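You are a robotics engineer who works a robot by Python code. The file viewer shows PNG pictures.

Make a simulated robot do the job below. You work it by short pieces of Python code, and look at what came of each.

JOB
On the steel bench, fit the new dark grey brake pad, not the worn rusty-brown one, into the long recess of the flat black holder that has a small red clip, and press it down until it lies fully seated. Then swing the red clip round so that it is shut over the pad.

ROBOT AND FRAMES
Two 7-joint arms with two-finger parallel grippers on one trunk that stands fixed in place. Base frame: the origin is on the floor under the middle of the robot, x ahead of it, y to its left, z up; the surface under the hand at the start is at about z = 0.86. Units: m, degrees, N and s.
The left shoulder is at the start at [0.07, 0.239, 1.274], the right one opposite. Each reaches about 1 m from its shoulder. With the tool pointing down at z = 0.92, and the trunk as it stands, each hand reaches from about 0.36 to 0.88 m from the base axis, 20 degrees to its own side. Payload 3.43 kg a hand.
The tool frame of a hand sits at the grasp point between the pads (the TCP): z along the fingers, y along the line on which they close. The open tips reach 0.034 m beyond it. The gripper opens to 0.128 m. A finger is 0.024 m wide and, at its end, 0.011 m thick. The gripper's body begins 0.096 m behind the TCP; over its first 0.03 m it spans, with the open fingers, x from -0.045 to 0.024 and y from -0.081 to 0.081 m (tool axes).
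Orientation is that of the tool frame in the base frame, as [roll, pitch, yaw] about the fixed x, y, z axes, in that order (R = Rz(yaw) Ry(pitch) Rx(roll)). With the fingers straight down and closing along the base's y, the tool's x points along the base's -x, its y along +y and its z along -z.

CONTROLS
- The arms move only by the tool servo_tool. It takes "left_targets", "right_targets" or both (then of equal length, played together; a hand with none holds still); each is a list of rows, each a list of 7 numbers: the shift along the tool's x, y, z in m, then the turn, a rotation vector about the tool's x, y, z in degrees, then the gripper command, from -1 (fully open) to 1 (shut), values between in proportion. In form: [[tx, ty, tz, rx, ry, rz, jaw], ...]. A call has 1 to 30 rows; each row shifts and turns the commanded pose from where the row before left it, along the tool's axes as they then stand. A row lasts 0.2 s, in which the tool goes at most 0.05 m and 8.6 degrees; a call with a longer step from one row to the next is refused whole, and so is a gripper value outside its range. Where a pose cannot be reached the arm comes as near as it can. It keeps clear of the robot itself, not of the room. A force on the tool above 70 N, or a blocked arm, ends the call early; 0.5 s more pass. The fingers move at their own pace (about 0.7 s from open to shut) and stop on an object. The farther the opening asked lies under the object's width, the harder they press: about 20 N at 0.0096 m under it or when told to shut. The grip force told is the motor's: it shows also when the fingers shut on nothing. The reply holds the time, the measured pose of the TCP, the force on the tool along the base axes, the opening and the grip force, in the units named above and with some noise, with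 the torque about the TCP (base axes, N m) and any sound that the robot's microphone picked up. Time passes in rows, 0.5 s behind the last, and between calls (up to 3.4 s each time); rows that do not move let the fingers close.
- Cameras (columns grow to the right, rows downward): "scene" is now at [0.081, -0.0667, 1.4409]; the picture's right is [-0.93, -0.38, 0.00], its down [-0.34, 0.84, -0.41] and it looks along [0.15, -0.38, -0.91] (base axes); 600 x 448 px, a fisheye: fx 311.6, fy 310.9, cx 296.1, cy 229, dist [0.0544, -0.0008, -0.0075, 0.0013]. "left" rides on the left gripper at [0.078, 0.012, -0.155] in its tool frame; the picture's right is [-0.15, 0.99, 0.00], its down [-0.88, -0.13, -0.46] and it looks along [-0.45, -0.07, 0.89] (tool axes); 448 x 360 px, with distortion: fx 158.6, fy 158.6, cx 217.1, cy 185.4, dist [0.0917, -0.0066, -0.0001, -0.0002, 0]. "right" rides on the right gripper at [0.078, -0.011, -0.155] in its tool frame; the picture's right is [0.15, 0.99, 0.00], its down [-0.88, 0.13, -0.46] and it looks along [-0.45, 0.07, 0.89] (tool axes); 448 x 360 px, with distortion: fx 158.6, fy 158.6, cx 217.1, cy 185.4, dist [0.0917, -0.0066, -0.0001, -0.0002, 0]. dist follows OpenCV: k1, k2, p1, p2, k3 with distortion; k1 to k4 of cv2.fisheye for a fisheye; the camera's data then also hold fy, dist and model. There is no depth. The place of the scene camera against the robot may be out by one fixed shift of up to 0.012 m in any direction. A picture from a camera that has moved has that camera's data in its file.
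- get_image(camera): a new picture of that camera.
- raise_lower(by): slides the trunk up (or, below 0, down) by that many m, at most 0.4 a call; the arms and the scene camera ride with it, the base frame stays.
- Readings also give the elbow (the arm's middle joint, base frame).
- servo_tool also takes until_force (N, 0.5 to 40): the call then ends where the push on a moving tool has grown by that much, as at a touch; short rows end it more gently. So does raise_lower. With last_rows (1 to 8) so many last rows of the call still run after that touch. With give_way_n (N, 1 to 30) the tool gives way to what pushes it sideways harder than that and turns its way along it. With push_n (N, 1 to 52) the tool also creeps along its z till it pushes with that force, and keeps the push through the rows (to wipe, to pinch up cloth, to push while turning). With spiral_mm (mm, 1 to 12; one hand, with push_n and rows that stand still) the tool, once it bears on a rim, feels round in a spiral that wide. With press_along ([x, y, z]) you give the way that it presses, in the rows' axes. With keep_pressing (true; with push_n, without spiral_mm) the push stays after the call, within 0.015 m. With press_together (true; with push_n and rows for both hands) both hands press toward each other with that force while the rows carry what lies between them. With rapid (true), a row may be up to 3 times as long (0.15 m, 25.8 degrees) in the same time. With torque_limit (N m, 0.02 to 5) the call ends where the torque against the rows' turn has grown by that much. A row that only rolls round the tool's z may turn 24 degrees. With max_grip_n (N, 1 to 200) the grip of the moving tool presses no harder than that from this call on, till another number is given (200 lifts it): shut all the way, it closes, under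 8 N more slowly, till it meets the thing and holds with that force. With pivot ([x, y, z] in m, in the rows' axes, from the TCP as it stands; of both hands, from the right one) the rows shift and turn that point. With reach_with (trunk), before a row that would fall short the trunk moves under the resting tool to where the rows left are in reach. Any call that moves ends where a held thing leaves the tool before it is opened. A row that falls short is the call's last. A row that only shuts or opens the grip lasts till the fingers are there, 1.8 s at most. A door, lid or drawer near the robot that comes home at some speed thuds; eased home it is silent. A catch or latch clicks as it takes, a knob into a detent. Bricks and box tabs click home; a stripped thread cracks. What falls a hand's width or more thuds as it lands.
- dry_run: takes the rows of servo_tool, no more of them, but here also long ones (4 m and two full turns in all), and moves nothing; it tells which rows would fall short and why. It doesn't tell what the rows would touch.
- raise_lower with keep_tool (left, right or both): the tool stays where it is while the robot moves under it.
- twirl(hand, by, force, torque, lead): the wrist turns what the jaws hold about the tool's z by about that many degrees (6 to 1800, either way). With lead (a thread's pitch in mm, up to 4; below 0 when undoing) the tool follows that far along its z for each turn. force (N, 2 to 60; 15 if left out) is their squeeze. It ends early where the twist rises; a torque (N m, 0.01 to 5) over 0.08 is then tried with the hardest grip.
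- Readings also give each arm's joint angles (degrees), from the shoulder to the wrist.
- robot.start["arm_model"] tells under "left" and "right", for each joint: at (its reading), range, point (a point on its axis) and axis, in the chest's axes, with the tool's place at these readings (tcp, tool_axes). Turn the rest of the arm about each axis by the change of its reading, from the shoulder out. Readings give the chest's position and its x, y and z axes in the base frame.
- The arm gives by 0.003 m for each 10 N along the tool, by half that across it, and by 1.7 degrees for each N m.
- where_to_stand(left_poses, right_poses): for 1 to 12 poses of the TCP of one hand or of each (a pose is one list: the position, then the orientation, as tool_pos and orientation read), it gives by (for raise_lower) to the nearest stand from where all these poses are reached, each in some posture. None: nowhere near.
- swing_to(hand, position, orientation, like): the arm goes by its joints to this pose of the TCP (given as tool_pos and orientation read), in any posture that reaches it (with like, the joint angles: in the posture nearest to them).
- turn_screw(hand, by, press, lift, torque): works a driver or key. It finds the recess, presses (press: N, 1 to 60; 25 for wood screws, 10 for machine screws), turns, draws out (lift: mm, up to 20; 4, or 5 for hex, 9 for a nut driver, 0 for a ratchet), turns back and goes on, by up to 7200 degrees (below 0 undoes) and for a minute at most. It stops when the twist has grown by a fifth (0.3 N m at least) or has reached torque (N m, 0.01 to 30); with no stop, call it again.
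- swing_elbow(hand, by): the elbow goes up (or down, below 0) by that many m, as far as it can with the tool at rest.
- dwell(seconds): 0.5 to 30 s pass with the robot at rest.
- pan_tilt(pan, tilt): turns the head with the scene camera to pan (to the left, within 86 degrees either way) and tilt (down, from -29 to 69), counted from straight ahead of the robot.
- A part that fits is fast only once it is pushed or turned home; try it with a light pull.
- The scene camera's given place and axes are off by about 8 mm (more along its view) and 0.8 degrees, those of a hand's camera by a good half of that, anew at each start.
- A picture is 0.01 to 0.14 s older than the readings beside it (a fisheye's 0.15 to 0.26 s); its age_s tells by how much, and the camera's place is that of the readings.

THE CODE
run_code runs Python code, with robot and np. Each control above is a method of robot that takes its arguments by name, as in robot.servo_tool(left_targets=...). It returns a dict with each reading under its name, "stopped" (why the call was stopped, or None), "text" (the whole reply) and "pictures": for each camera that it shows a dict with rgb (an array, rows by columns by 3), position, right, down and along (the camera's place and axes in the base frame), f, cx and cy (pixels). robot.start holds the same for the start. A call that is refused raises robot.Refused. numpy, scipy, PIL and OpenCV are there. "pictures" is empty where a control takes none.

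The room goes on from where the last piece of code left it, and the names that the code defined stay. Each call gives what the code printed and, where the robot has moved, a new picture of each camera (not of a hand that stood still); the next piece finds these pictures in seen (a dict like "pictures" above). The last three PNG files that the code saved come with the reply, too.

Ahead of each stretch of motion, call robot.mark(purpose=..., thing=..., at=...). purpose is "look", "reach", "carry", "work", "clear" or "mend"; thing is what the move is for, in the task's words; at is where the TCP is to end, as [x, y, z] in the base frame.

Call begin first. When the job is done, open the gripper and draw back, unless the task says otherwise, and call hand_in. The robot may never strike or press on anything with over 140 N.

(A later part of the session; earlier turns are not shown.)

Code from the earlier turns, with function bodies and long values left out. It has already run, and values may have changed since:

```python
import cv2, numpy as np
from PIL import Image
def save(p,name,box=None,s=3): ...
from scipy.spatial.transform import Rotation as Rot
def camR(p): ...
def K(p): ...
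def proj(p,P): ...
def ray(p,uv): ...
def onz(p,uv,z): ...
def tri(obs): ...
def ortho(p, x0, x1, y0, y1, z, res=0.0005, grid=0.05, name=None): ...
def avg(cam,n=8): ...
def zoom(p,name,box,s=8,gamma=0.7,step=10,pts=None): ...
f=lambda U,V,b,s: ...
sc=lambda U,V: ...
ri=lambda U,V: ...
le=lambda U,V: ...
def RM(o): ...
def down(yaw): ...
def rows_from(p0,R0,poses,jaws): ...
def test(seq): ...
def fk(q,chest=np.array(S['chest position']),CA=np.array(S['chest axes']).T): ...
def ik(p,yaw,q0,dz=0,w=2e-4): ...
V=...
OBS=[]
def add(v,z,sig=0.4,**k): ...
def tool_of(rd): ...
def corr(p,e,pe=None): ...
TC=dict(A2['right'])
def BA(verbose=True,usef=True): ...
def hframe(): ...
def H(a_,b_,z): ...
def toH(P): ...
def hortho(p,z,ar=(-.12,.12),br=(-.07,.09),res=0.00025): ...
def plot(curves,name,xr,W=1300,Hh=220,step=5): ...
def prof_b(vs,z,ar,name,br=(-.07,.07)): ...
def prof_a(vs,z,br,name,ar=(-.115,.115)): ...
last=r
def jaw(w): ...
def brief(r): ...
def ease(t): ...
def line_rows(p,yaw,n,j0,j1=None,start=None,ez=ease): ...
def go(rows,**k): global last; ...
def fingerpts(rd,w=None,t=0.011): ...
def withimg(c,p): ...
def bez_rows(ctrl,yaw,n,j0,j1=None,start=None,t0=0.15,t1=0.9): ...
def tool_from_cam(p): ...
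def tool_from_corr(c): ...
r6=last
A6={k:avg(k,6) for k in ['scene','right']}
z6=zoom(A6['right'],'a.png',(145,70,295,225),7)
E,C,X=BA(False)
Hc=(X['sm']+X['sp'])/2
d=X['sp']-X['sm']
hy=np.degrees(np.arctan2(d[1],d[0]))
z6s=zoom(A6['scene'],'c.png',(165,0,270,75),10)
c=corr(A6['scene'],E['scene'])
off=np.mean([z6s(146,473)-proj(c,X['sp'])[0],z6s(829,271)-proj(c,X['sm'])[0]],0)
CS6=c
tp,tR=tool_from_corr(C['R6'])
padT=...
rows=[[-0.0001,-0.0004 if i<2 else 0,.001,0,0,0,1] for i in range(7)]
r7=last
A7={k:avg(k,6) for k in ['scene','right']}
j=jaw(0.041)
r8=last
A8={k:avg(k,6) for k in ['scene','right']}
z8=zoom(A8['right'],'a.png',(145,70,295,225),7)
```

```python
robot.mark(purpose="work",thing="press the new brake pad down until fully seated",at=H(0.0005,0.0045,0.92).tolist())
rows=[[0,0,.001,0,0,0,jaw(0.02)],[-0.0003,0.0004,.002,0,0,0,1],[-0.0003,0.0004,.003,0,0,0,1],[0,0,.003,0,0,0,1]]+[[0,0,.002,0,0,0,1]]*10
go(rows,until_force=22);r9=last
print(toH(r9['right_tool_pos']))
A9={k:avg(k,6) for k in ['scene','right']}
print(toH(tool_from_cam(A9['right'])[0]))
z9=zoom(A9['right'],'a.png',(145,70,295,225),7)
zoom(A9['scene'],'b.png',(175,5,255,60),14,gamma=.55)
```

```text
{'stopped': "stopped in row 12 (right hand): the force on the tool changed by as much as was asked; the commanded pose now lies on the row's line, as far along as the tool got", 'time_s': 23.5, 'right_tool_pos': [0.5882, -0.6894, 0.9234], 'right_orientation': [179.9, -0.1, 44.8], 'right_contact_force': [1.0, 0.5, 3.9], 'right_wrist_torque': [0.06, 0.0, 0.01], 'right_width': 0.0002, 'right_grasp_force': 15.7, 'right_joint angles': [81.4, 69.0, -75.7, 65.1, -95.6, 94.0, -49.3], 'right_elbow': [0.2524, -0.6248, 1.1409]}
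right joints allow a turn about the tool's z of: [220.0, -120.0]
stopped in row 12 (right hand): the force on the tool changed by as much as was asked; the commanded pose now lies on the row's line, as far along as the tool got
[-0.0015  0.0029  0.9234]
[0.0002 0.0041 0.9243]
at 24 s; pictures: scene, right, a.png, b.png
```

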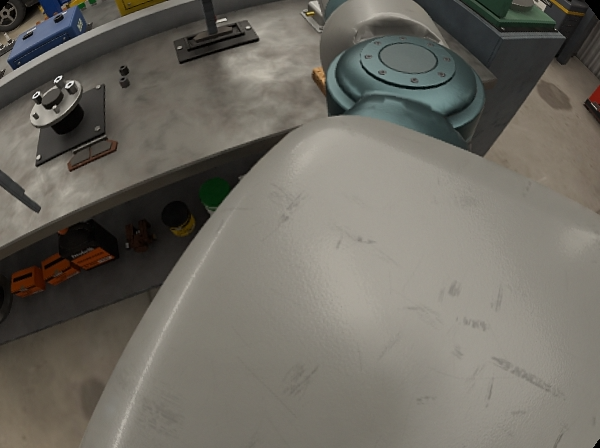

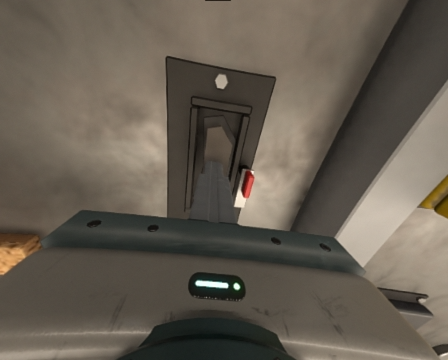

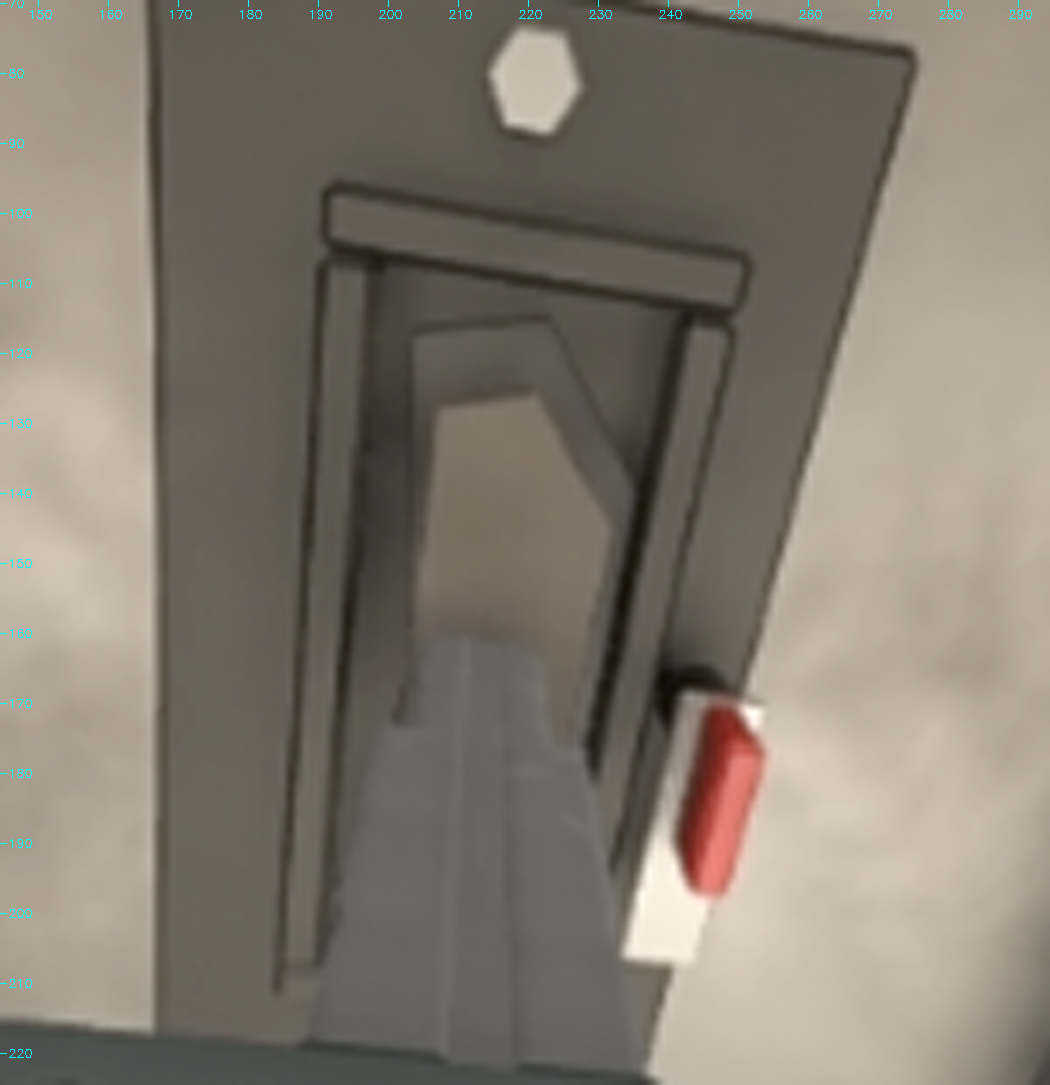

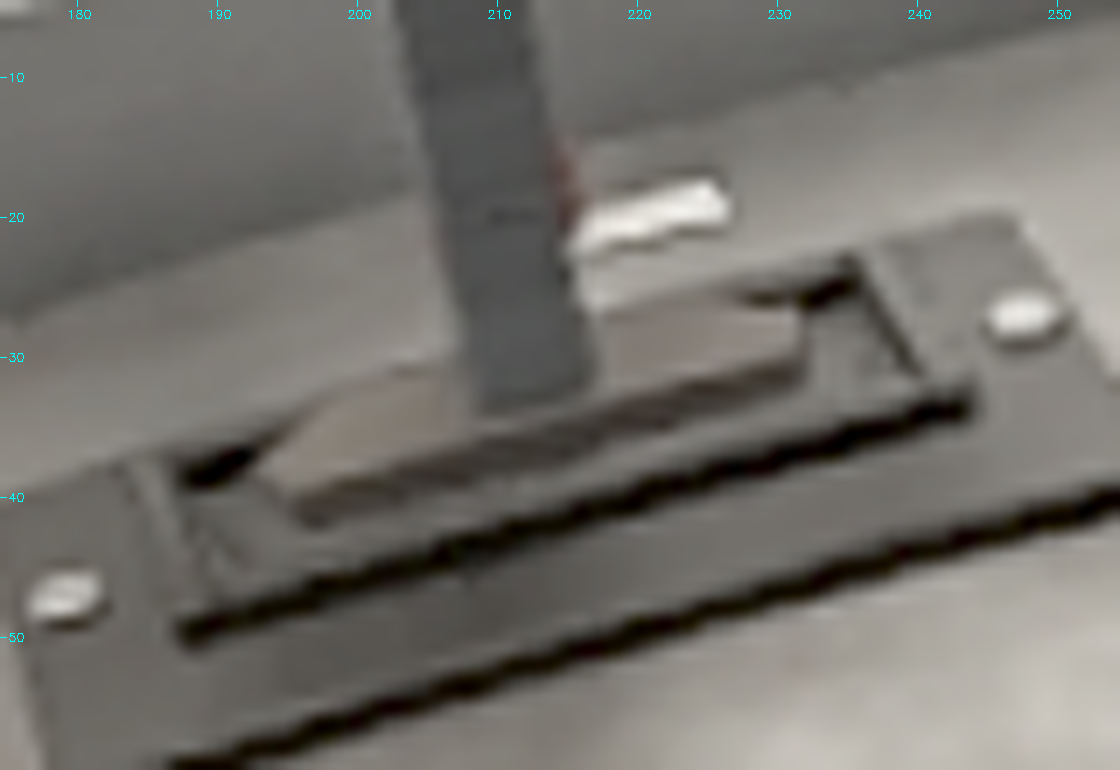

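```python
V['R8']=(A8['right'],'right');V['R9']=(A9['right'],'right');V.pop('S6')
add('R8',z8,.25,sp=(532,95),sm=(409,1030));add('R9',z9,.25,sp=(535,81))
add('R9',z9,.6,a1=(683,690),a2=(766,702),a3=(621,959),a4=(692,966))
E,C,X=BA(False)
Hc=(X['sm']+X['sp'])/2;d=X['sp']-X['sm'];hy=np.degrees(np.arctan2(d[1],d[0]));print(Hc,hy)
for k in ['a1','a2','a3','a4','w1','w2']: print(k,toH(X[k])*1e3)
t9=tool_from_corr(C['R9']);print('tool',toH(t9[0])*1e3,t9[1].as_euler('xyz',degrees=True))
print('arm',toH(onz(C['R9'],[z9(683,690),z9(766,702),z9(621,959),z9(692,966)],.894))*1e3)
print('wing foot',toH(onz(C['R9'],[z9(708,707),z9(738,710)],.894))*1e3)
print('wing top',toH(onz(C['R9'],[z9(730,745),z9(765,752),z9(696,893),z9(727,895)],.912))*1e3)
ims=[]
for v,z in [('R9',.871),('R2',.871),('R9',.894)]:
    im=(255*(hortho(C[v],z,(-.055,.025),(.025,.07),.0001)/255.)**.6).astype(np.uint8).copy()
    cv2.drawMarker(im,(550,230),(0,255,0),0,15);cv2.circle(im,(550,230),70,(0,255,0));ims.append(im)
Image.fromarray(np.vstack(ims)).save('a.png')
for n,A in(('held',A7),('free',A8),('pressed',A9)): C[n]=withimg(CS6,A['scene'])
prof_b(['held','free','pressed'],0.887,(-0.042,-0.022),'b.png')
prof_b(['held','free','pressed'],0.887,(0.022,0.042),'c.png')
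```

```text
[ 0.5873 -0.6863  0.8753] 44.95804236029212
a1 [  8.8021  41.0515 890.9794]
a2 [  9.8293  55.5863 894.8407]
a3 [-49.9908  41.0968 893.1918]
a4 [-48.6519  55.3623 895.4003]
w1 [  7.1248  49.309  912.1675]
w2 [-22.708   50.0906 911.348 ]
tool [  0.2379   3.8477 924.0869] [179.8688  -0.1117  44.8441]
arm [[  9.7632  40.6523 894.    ]
 [  9.5591  56.1742 894.    ]
 [-50.0238  40.9637 894.    ]
 [-49.682   55.8597 894.    ]]
wing foot [[  7.1474  45.9257 894.    ]
 [  7.3265  51.5064 894.    ]]
wing top [[  7.6082  46.3774 912.    ]
 [  7.1595  52.5396 912.    ]
 [-21.8376  47.2827 912.    ]
 [-21.4652  52.9266 912.    ]]
at 24 s; pictures: a.png, b.png, c.png
```

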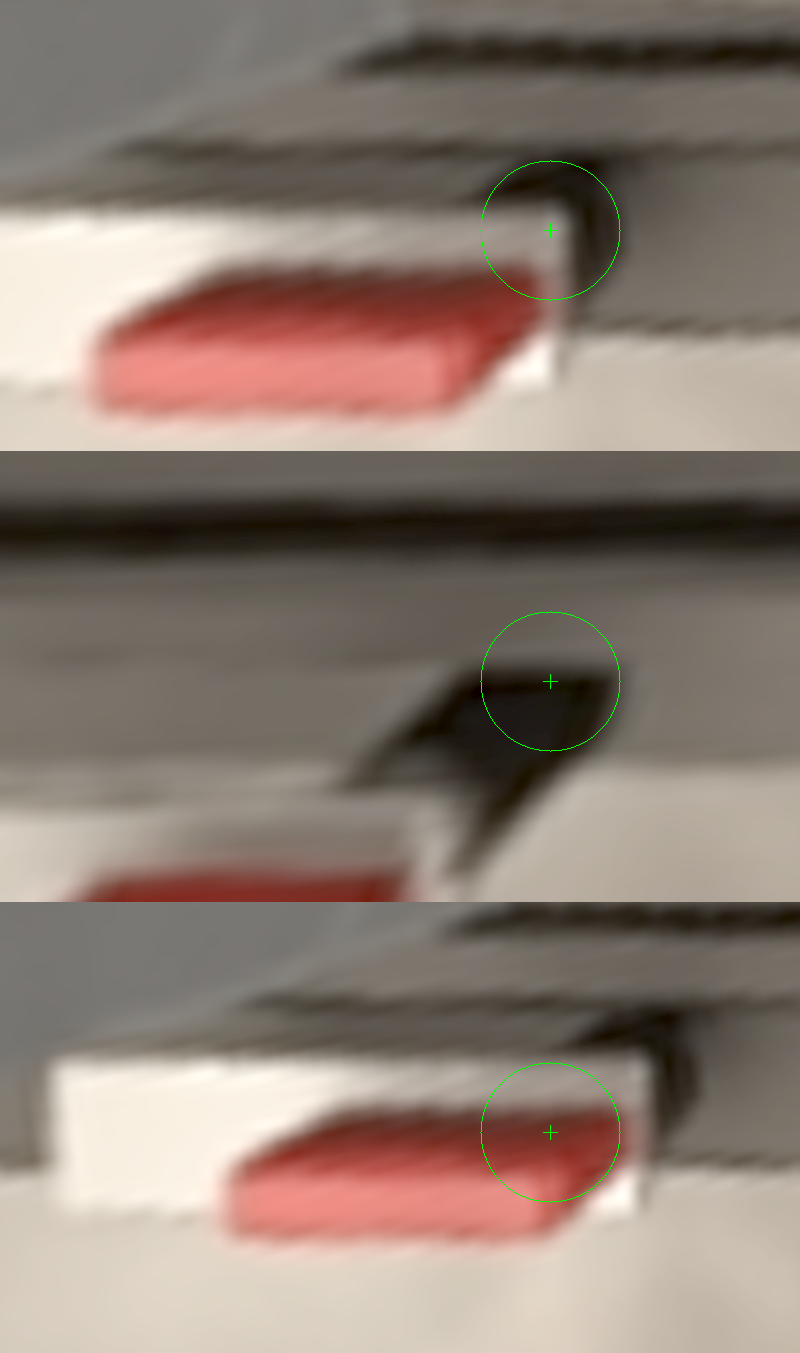

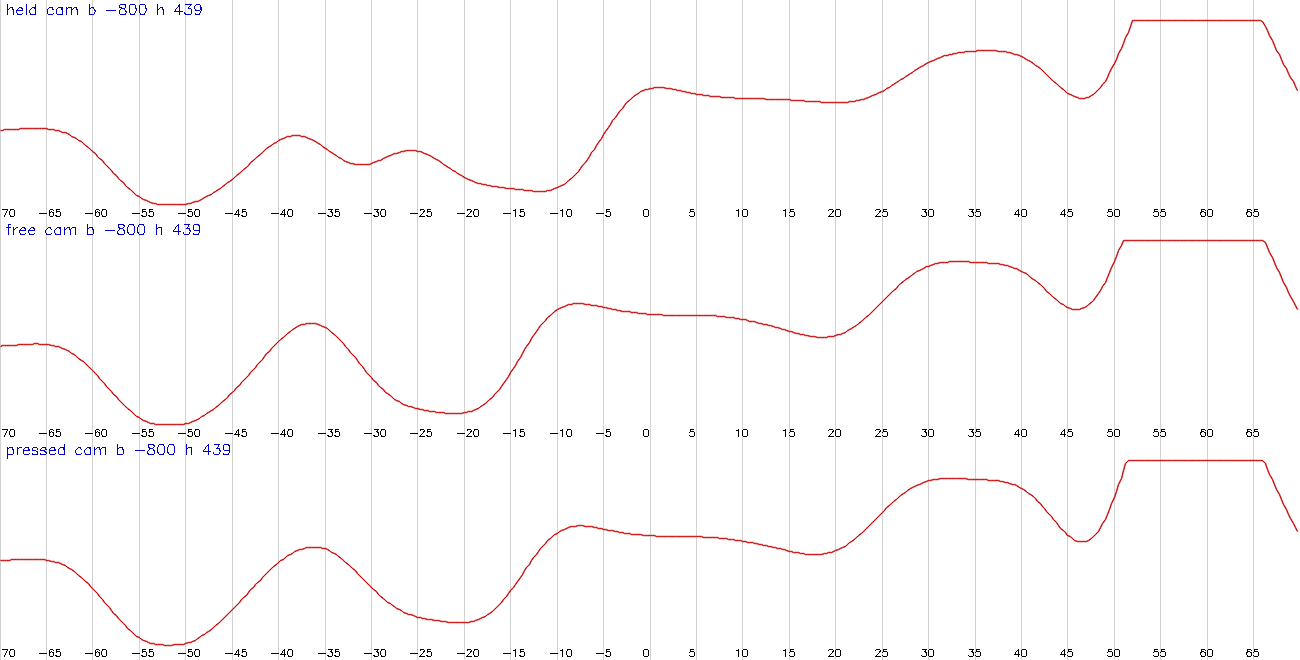

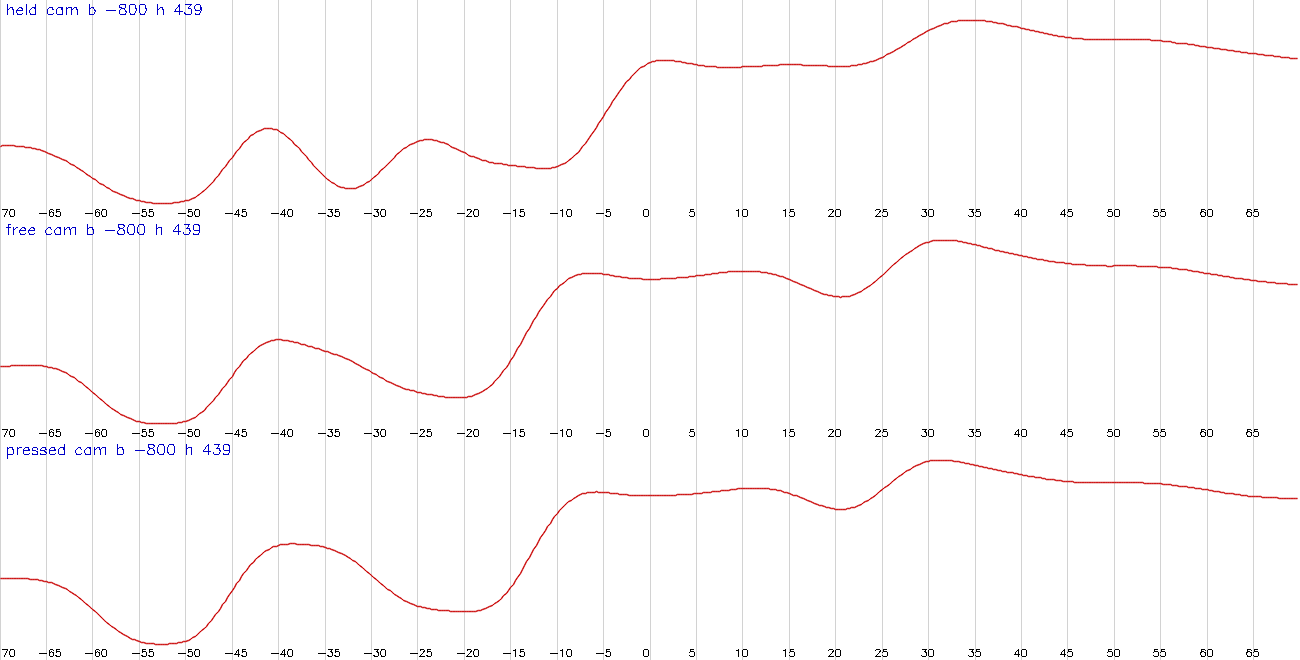

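```python
T=H(-0.006,0.0487,0.9365)
st=(t9[0]-[0,0,0.001],t9[1])
rows,path=bez_rows([H(0.,.004,.98),H(-.005,.045,.995),H(-.006,.0487,.962),T],44.95,12,1,jaw(0.026),start=st,t0=0.1,t1=0.6)
print(np.c_[toH(path)*1e3,[(1-x[6])*64 for x in rows]].round(1))
def turn_rows(total,n,j,off):
    ts=np.array([0.5*u+0.5*ease(u) for u in np.arange(1,n+1)/n])*total
    off=np.array(off);ps=[(off-Rot.from_euler('z',t,degrees=True).apply(off),Rot.from_euler('z',t,degrees=True)) for t in ts]
    return rows_from([0,0,0],Rot.identity(),ps,[j]*n)
dr=robot.dry_run(right_targets=rows+turn_rows(90,15,1,[.006,0,0])+[[0,0,-.04,0,0,0,0],[-.08,0,-.06,0,0,0,0]]);print(dr['text'])
if 'every row' in dr['text']:
    robot.mark(purpose="reach",thing="red clip",at=T.tolist())
    go(rows);r10=last
    A10={k:avg(k,6) for k in ['scene','right']}
    print(toH(r10['right_tool_pos']),toH(tool_from_cam(A10['right'])[0]))
    z10=zoom(A10['right'],'a.png',(120,60,270,225),7)
    zoom(A10['scene'],'b.png',(175,0,255,60),14,gamma=.55)
```

```text
[[  0.1   4.5 934.1   0. ]
 [ -0.2   7.  946.8   1.3]
 [ -0.9  11.7 958.9   5.6]
 [ -1.7  18.3 968.3  11.7]
 [ -2.7  25.9 973.8  18.1]
 [ -3.7  33.3 974.8  23.3]
 [ -4.6  39.6 971.7  25.9]
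 [ -5.3  44.1 965.4  26. ]
 [ -5.7  46.8 957.3  26. ]
 [ -5.9  48.2 949.1  26. ]
 [ -6.   48.6 941.8  26. ]
 [ -6.   48.7 936.5  26. ]]
every row is in reach
{'stopped': None, 'time_s': 26.4, 'right_tool_pos': [0.6165, -0.7227, 0.9348], 'right_orientation': [179.8, 0.2, 45.3], 'right_contact_force': [0.7, 0.4, -0.1], 'right_wrist_torque': [0.0, 0.03, -0.01], 'right_width': 0.0259, 'right_grasp_force': 0.0, 'right_joint angles': [84.4, 62.8, -75.1, 49.3, -98.7, 95.5, -59.5], 'right_elbow': [0.2967, -0.6068, 1.1465]}
right joints allow a turn about the tool's z of: [230.0, -110.0]
[-0.005   0.0463  0.9348] [-0.0058  0.0471  0.9361]
at 26 s; pictures: scene, right, a.png, b.png
```

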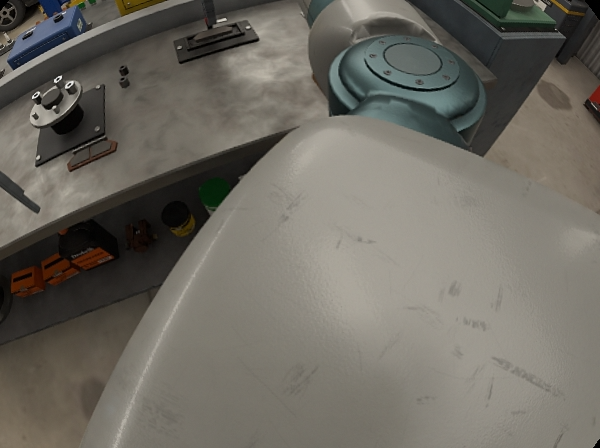

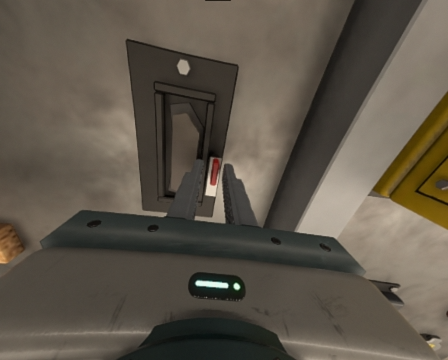

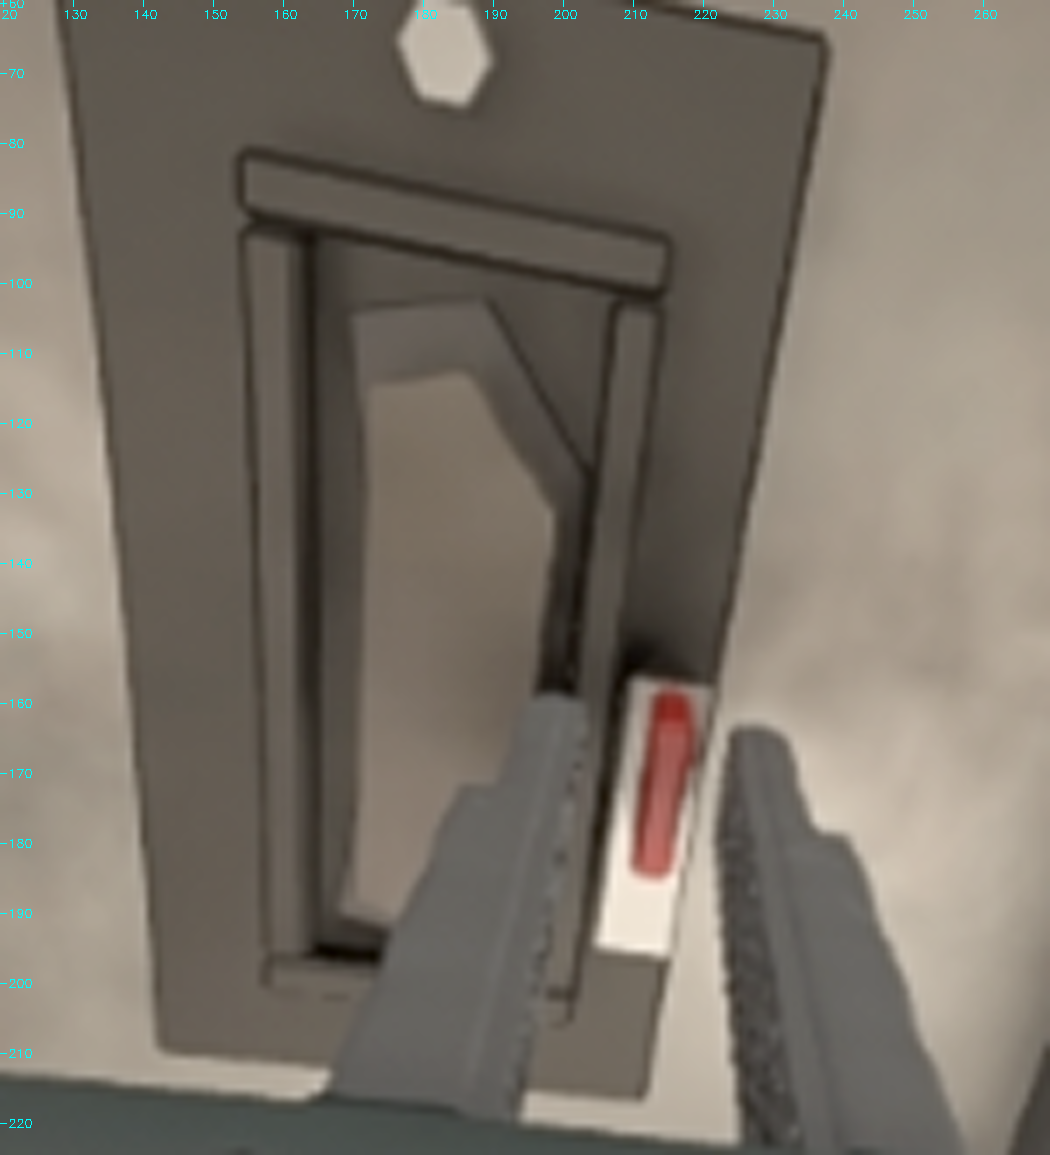

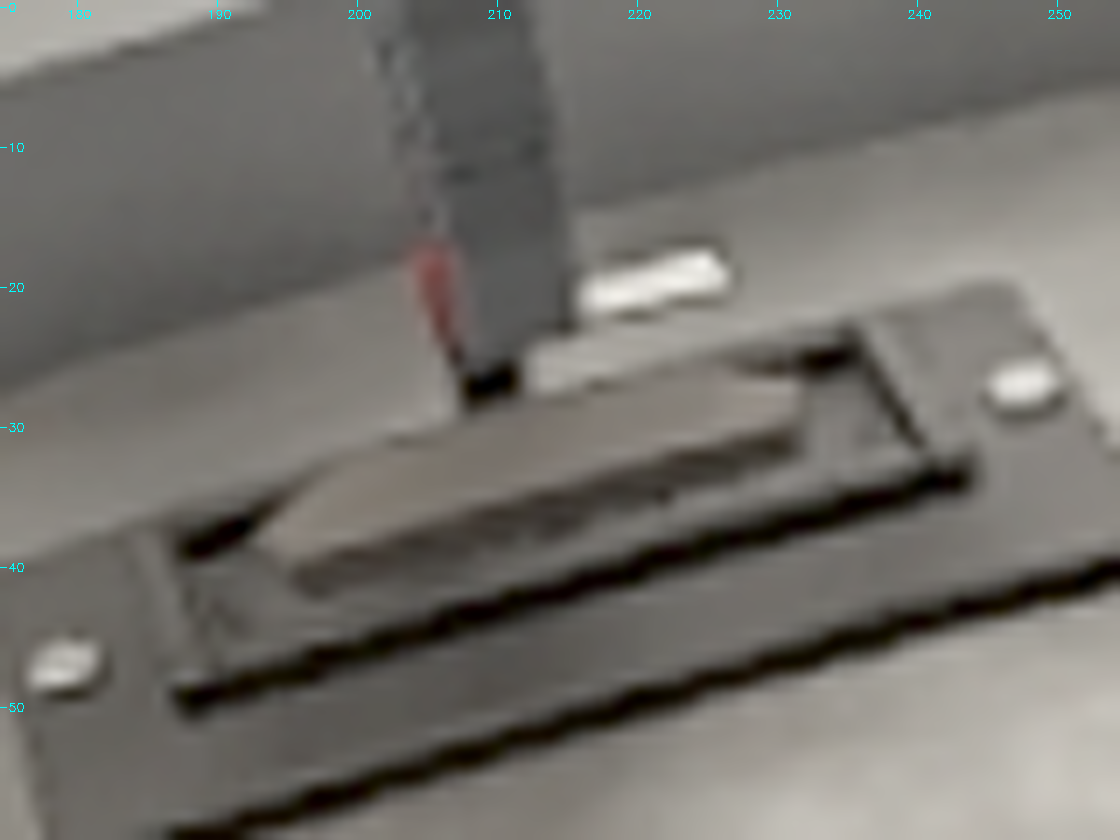

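```python
tc=corr(TC,E['right'])
arm=onz(tc,[z10(630,674),z10(714,686),z10(593,948),z10(668,957)],0.9358-.894);print(arm*1e3)
wing=onz(tc,[z10(676,724),z10(651,879)],0.9358-.912);print(wing*1e3)
dy=float((arm[:,1].mean()+wing[:,1].mean())/2);px=float(arm[:,0].mean()+0.020);print(dy,px)
robot.mark(purpose="reach",thing="red clip",at=T.tolist())
go([[0,dy,-0.0005,0,0,0.3,jaw(0.015)],[0,0,0,0,0,0,1],[0,0,0,0,0,0,1]]);r11=last
A11={k:avg(k,4) for k in ['right']}
z11=zoom(A11['right'],'a.png',(120,60,270,225),7)
```

```text
[[ 15.9076  -6.2664  41.8   ]
 [ 15.923    9.5392  41.8   ]
 [-43.9263  -6.4206  41.8   ]
 [-43.896    9.5247  41.8   ]]
[[ 13.8161   2.521   23.8   ]
 [-16.7192   2.3548  23.8   ]]
0.0020160618278900924 0.006002077572202445
{'stopped': None, 'time_s': 27.2, 'right_tool_pos': [0.6173, -0.7242, 0.9341], 'right_orientation': [179.9, 0.2, 44.9], 'right_contact_force': [-1.2, -0.5, 0.0], 'right_mean force': [-0.3, -0.54, 0.11], 'right_wrist_torque': [-0.04, 0.04, 0.02], 'right_width': 0.008, 'right_grasp_force': 20.1, 'right_joint angles': [84.5, 62.3, -75.1, 48.2, -98.9, 95.5, -59.7], 'right_elbow': [0.2967, -0.6066, 1.1459]}
right joints allow a turn about the tool's z of: [230.0, -110.0]
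at 27 s; pictures: scene, right, a.png
```

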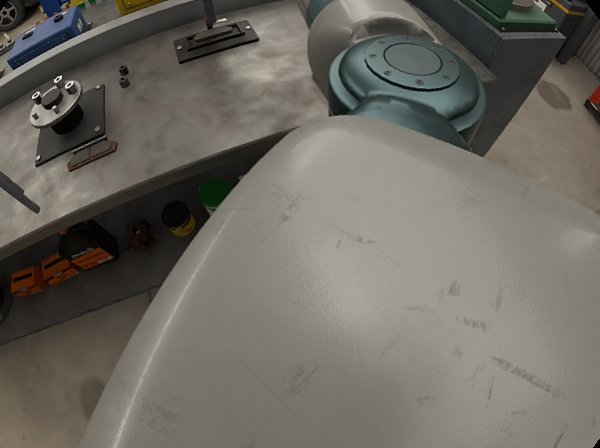

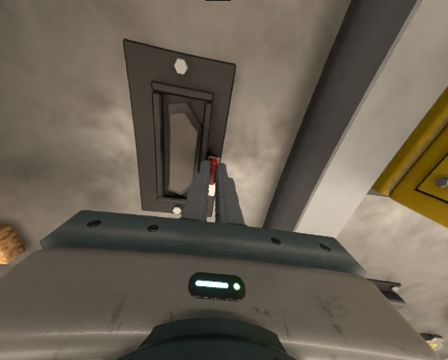

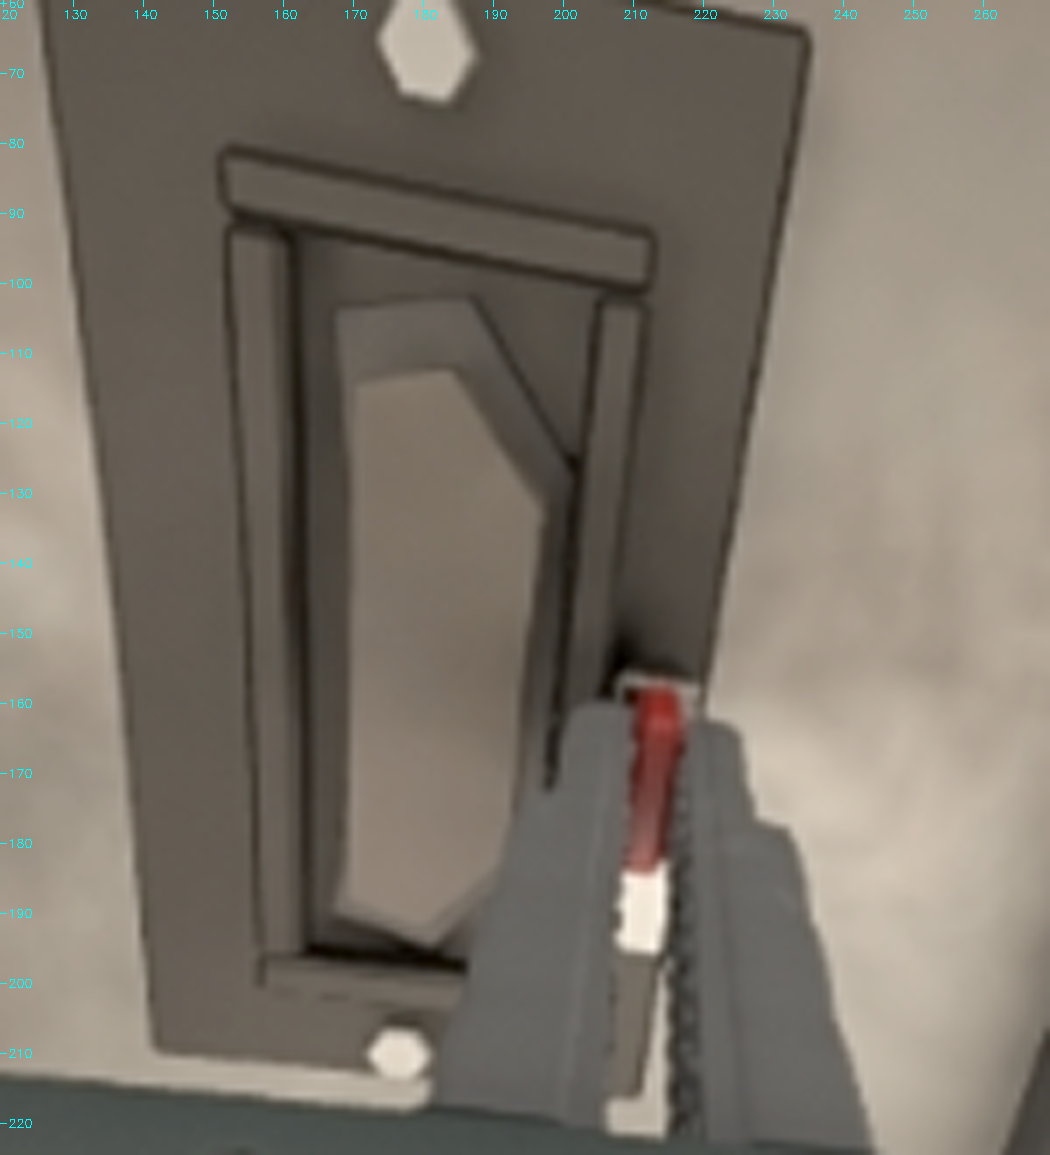

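```python
robot.mark(purpose="work",thing="swing the red clip shut over the pad",at=H(0.,0.0427,0.9355).tolist())
go(turn_rows(90,16,1,[px,0,0]),torque_limit=0.5);r12=last
A12={k:avg(k,6) for k in ['scene','right']}
print(toH(r12['right_tool_pos']),toH(tool_from_cam(A12['right'])[0]))
z12=zoom(A12['right'],'a.png',(120,125,305,235),6)
zoom(A12['scene'],'b.png',(175,0,255,60),14,gamma=.55)
```

```text
{'stopped': None, 'time_s': 30.9, 'right_tool_pos': [0.6172, -0.7162, 0.9347], 'right_orientation': [179.8, 0.3, -45.0], 'right_contact_force': [-3.8, 1.3, 0.6], 'right_wrist_torque': [0.11, -0.06, 0.17], 'right_width': 0.008, 'right_grasp_force': 20.2, 'right_joint angles': [82.5, 62.3, -71.4, 50.0, -100.4, 97.0, 31.5], 'right_elbow': [0.2959, -0.606, 1.141]}
right joints allow a turn about the tool's z of: [140.0, -200.0]
[0.     0.0422 0.9347] [0.0017 0.0414 0.9352]
at 31 s; pictures: scene, right, a.png, b.png
```

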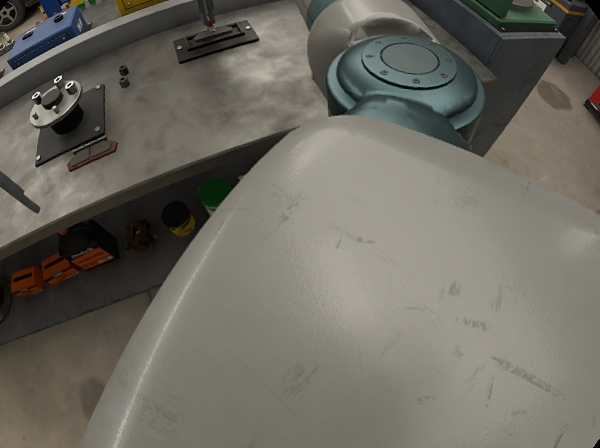

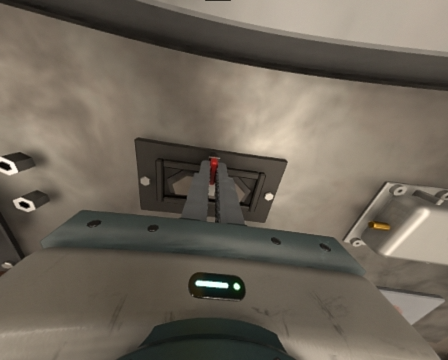

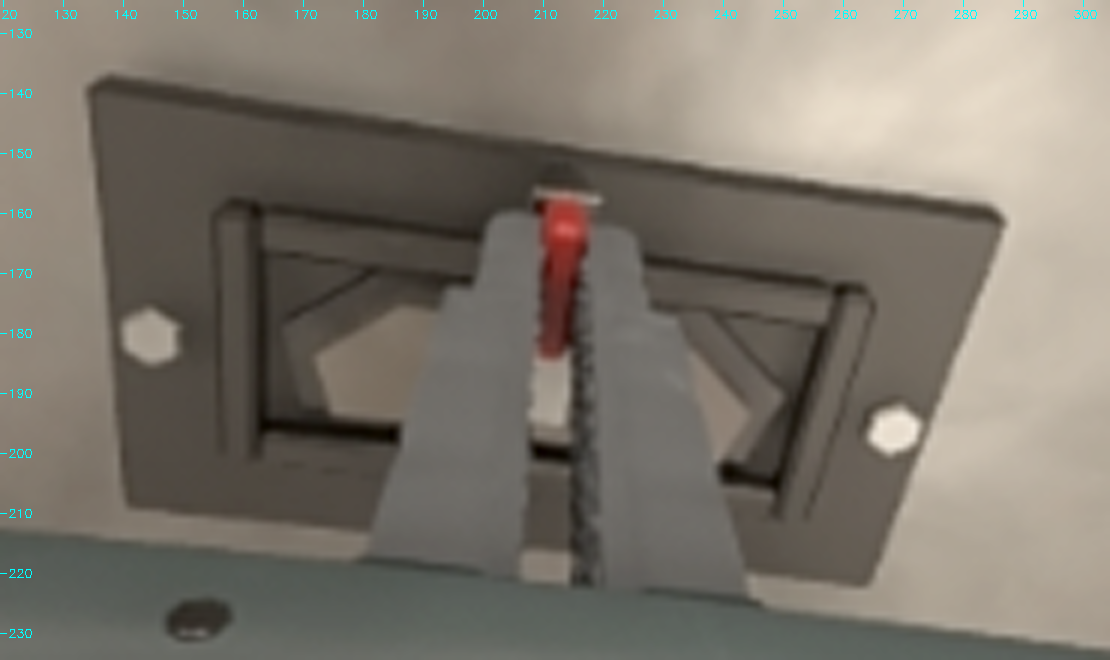

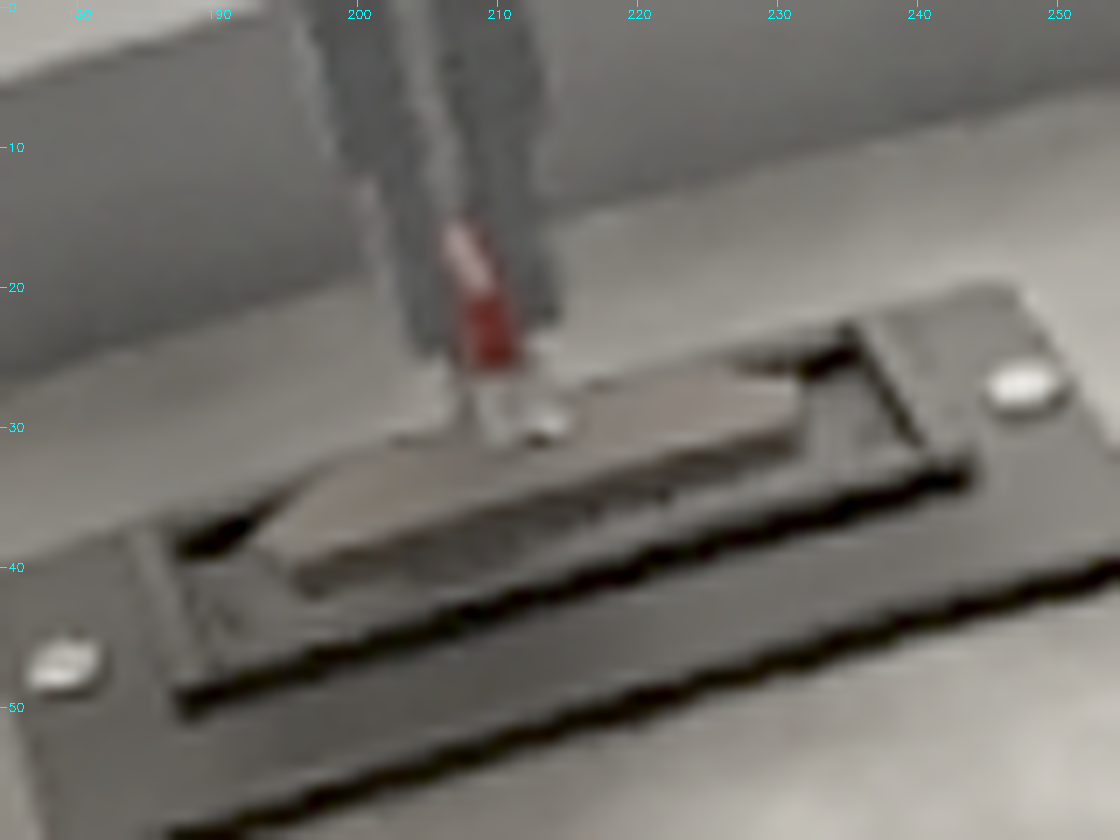

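```python
p0,R0=tool_of(last);T=H(0.,-0.01,1.07)
rows,path=bez_rows([p0+[0,0,.05],p0+[0,0,.11],T],-45,9,jaw(0.03),-1,t0=0.05,t1=0.9)
rows=[[0,0,0,0,0,0,jaw(0.03)]]+rows
print(robot.dry_run(right_targets=rows)['text'])
robot.mark(purpose="clear",thing="red clip",at=T.tolist())
go(rows);r13=last
A13={k:avg(k,8) for k in ['scene','right']}
c=corr(A13['right'],E['right'])
z13=zoom(A13['right'],'a.png',(155,85,275,165),9)
Image.fromarray((255*(hortho(c,0.894,res=.0002)/255.)**.7).astype(np.uint8)).save('b.png')
zoom(A13['scene'],'c.png',(20,0,340,190),4,step=50)
```

```text
every row is in reach
{'stopped': None, 'time_s': 33.6, 'right_tool_pos': [0.5776, -0.6807, 1.0691], 'right_orientation': [180.0, -0.5, -45.1], 'right_contact_force': [0.1, -0.1, 0.1], 'right_wrist_torque': [-0.01, -0.01, 0.01], 'right_width': 0.1282, 'right_grasp_force': 0.0, 'right_joint angles': [93.6, 67.3, -68.6, 65.1, -100.1, 112.2, 41.0], 'right_elbow': [0.2633, -0.6216, 1.1853]}
right joints allow a turn about the tool's z of: [130.0, -210.0]
at 34 s; pictures: scene, right, a.png, b.png, c.png
```

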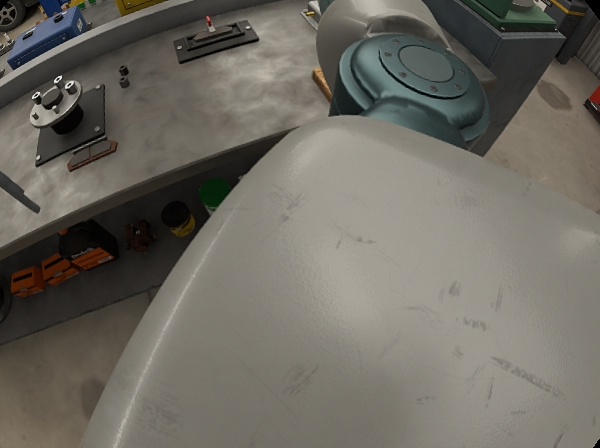

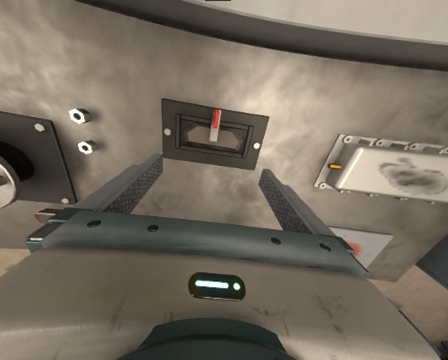

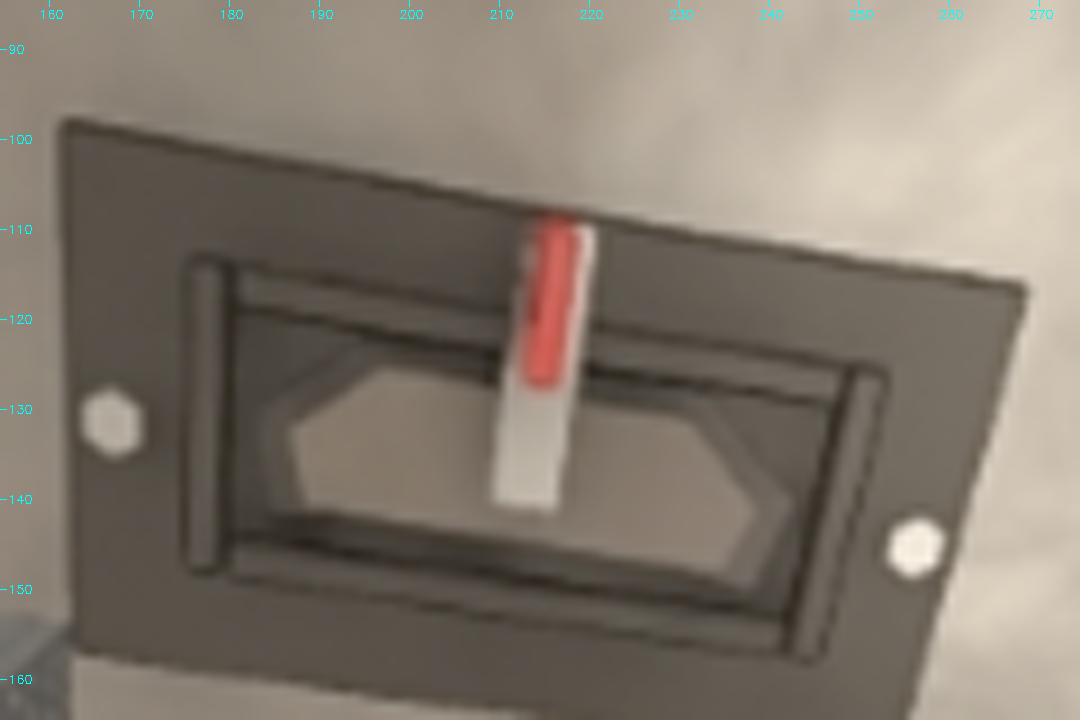

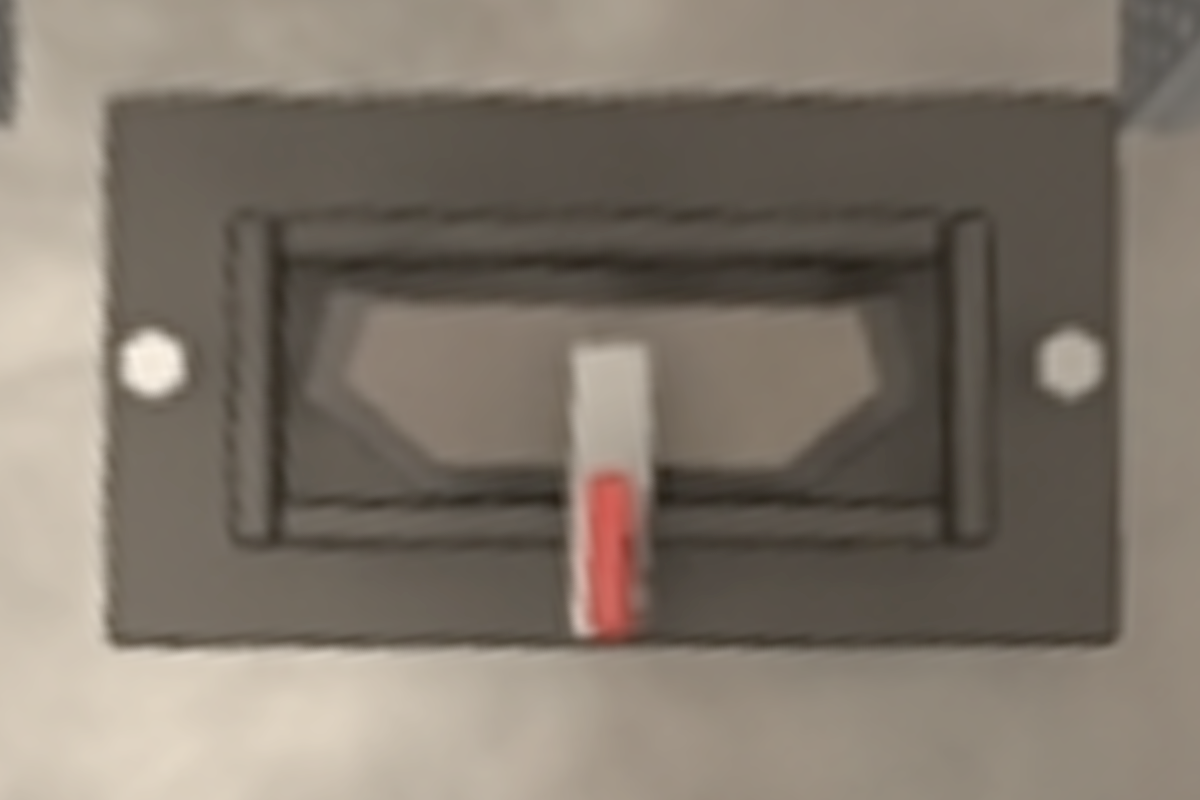

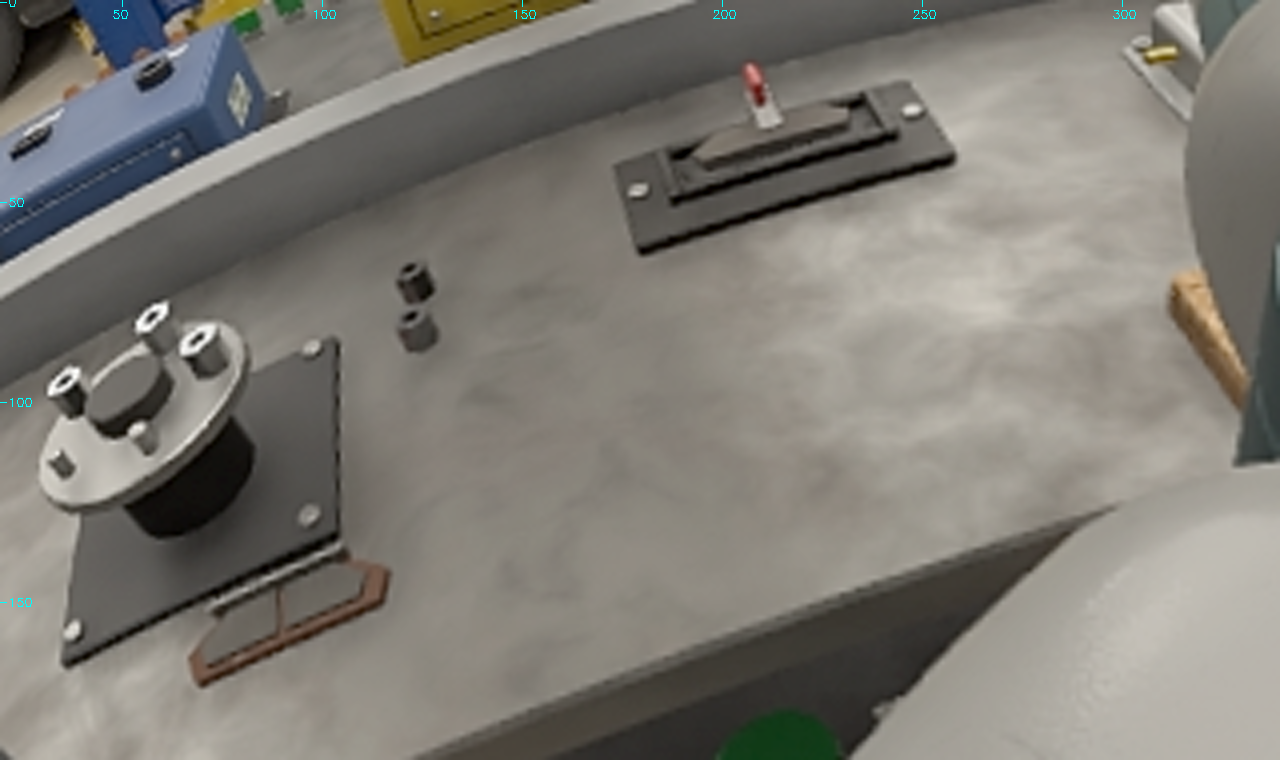

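Request:
hand_in()

```text
Handed in.
```

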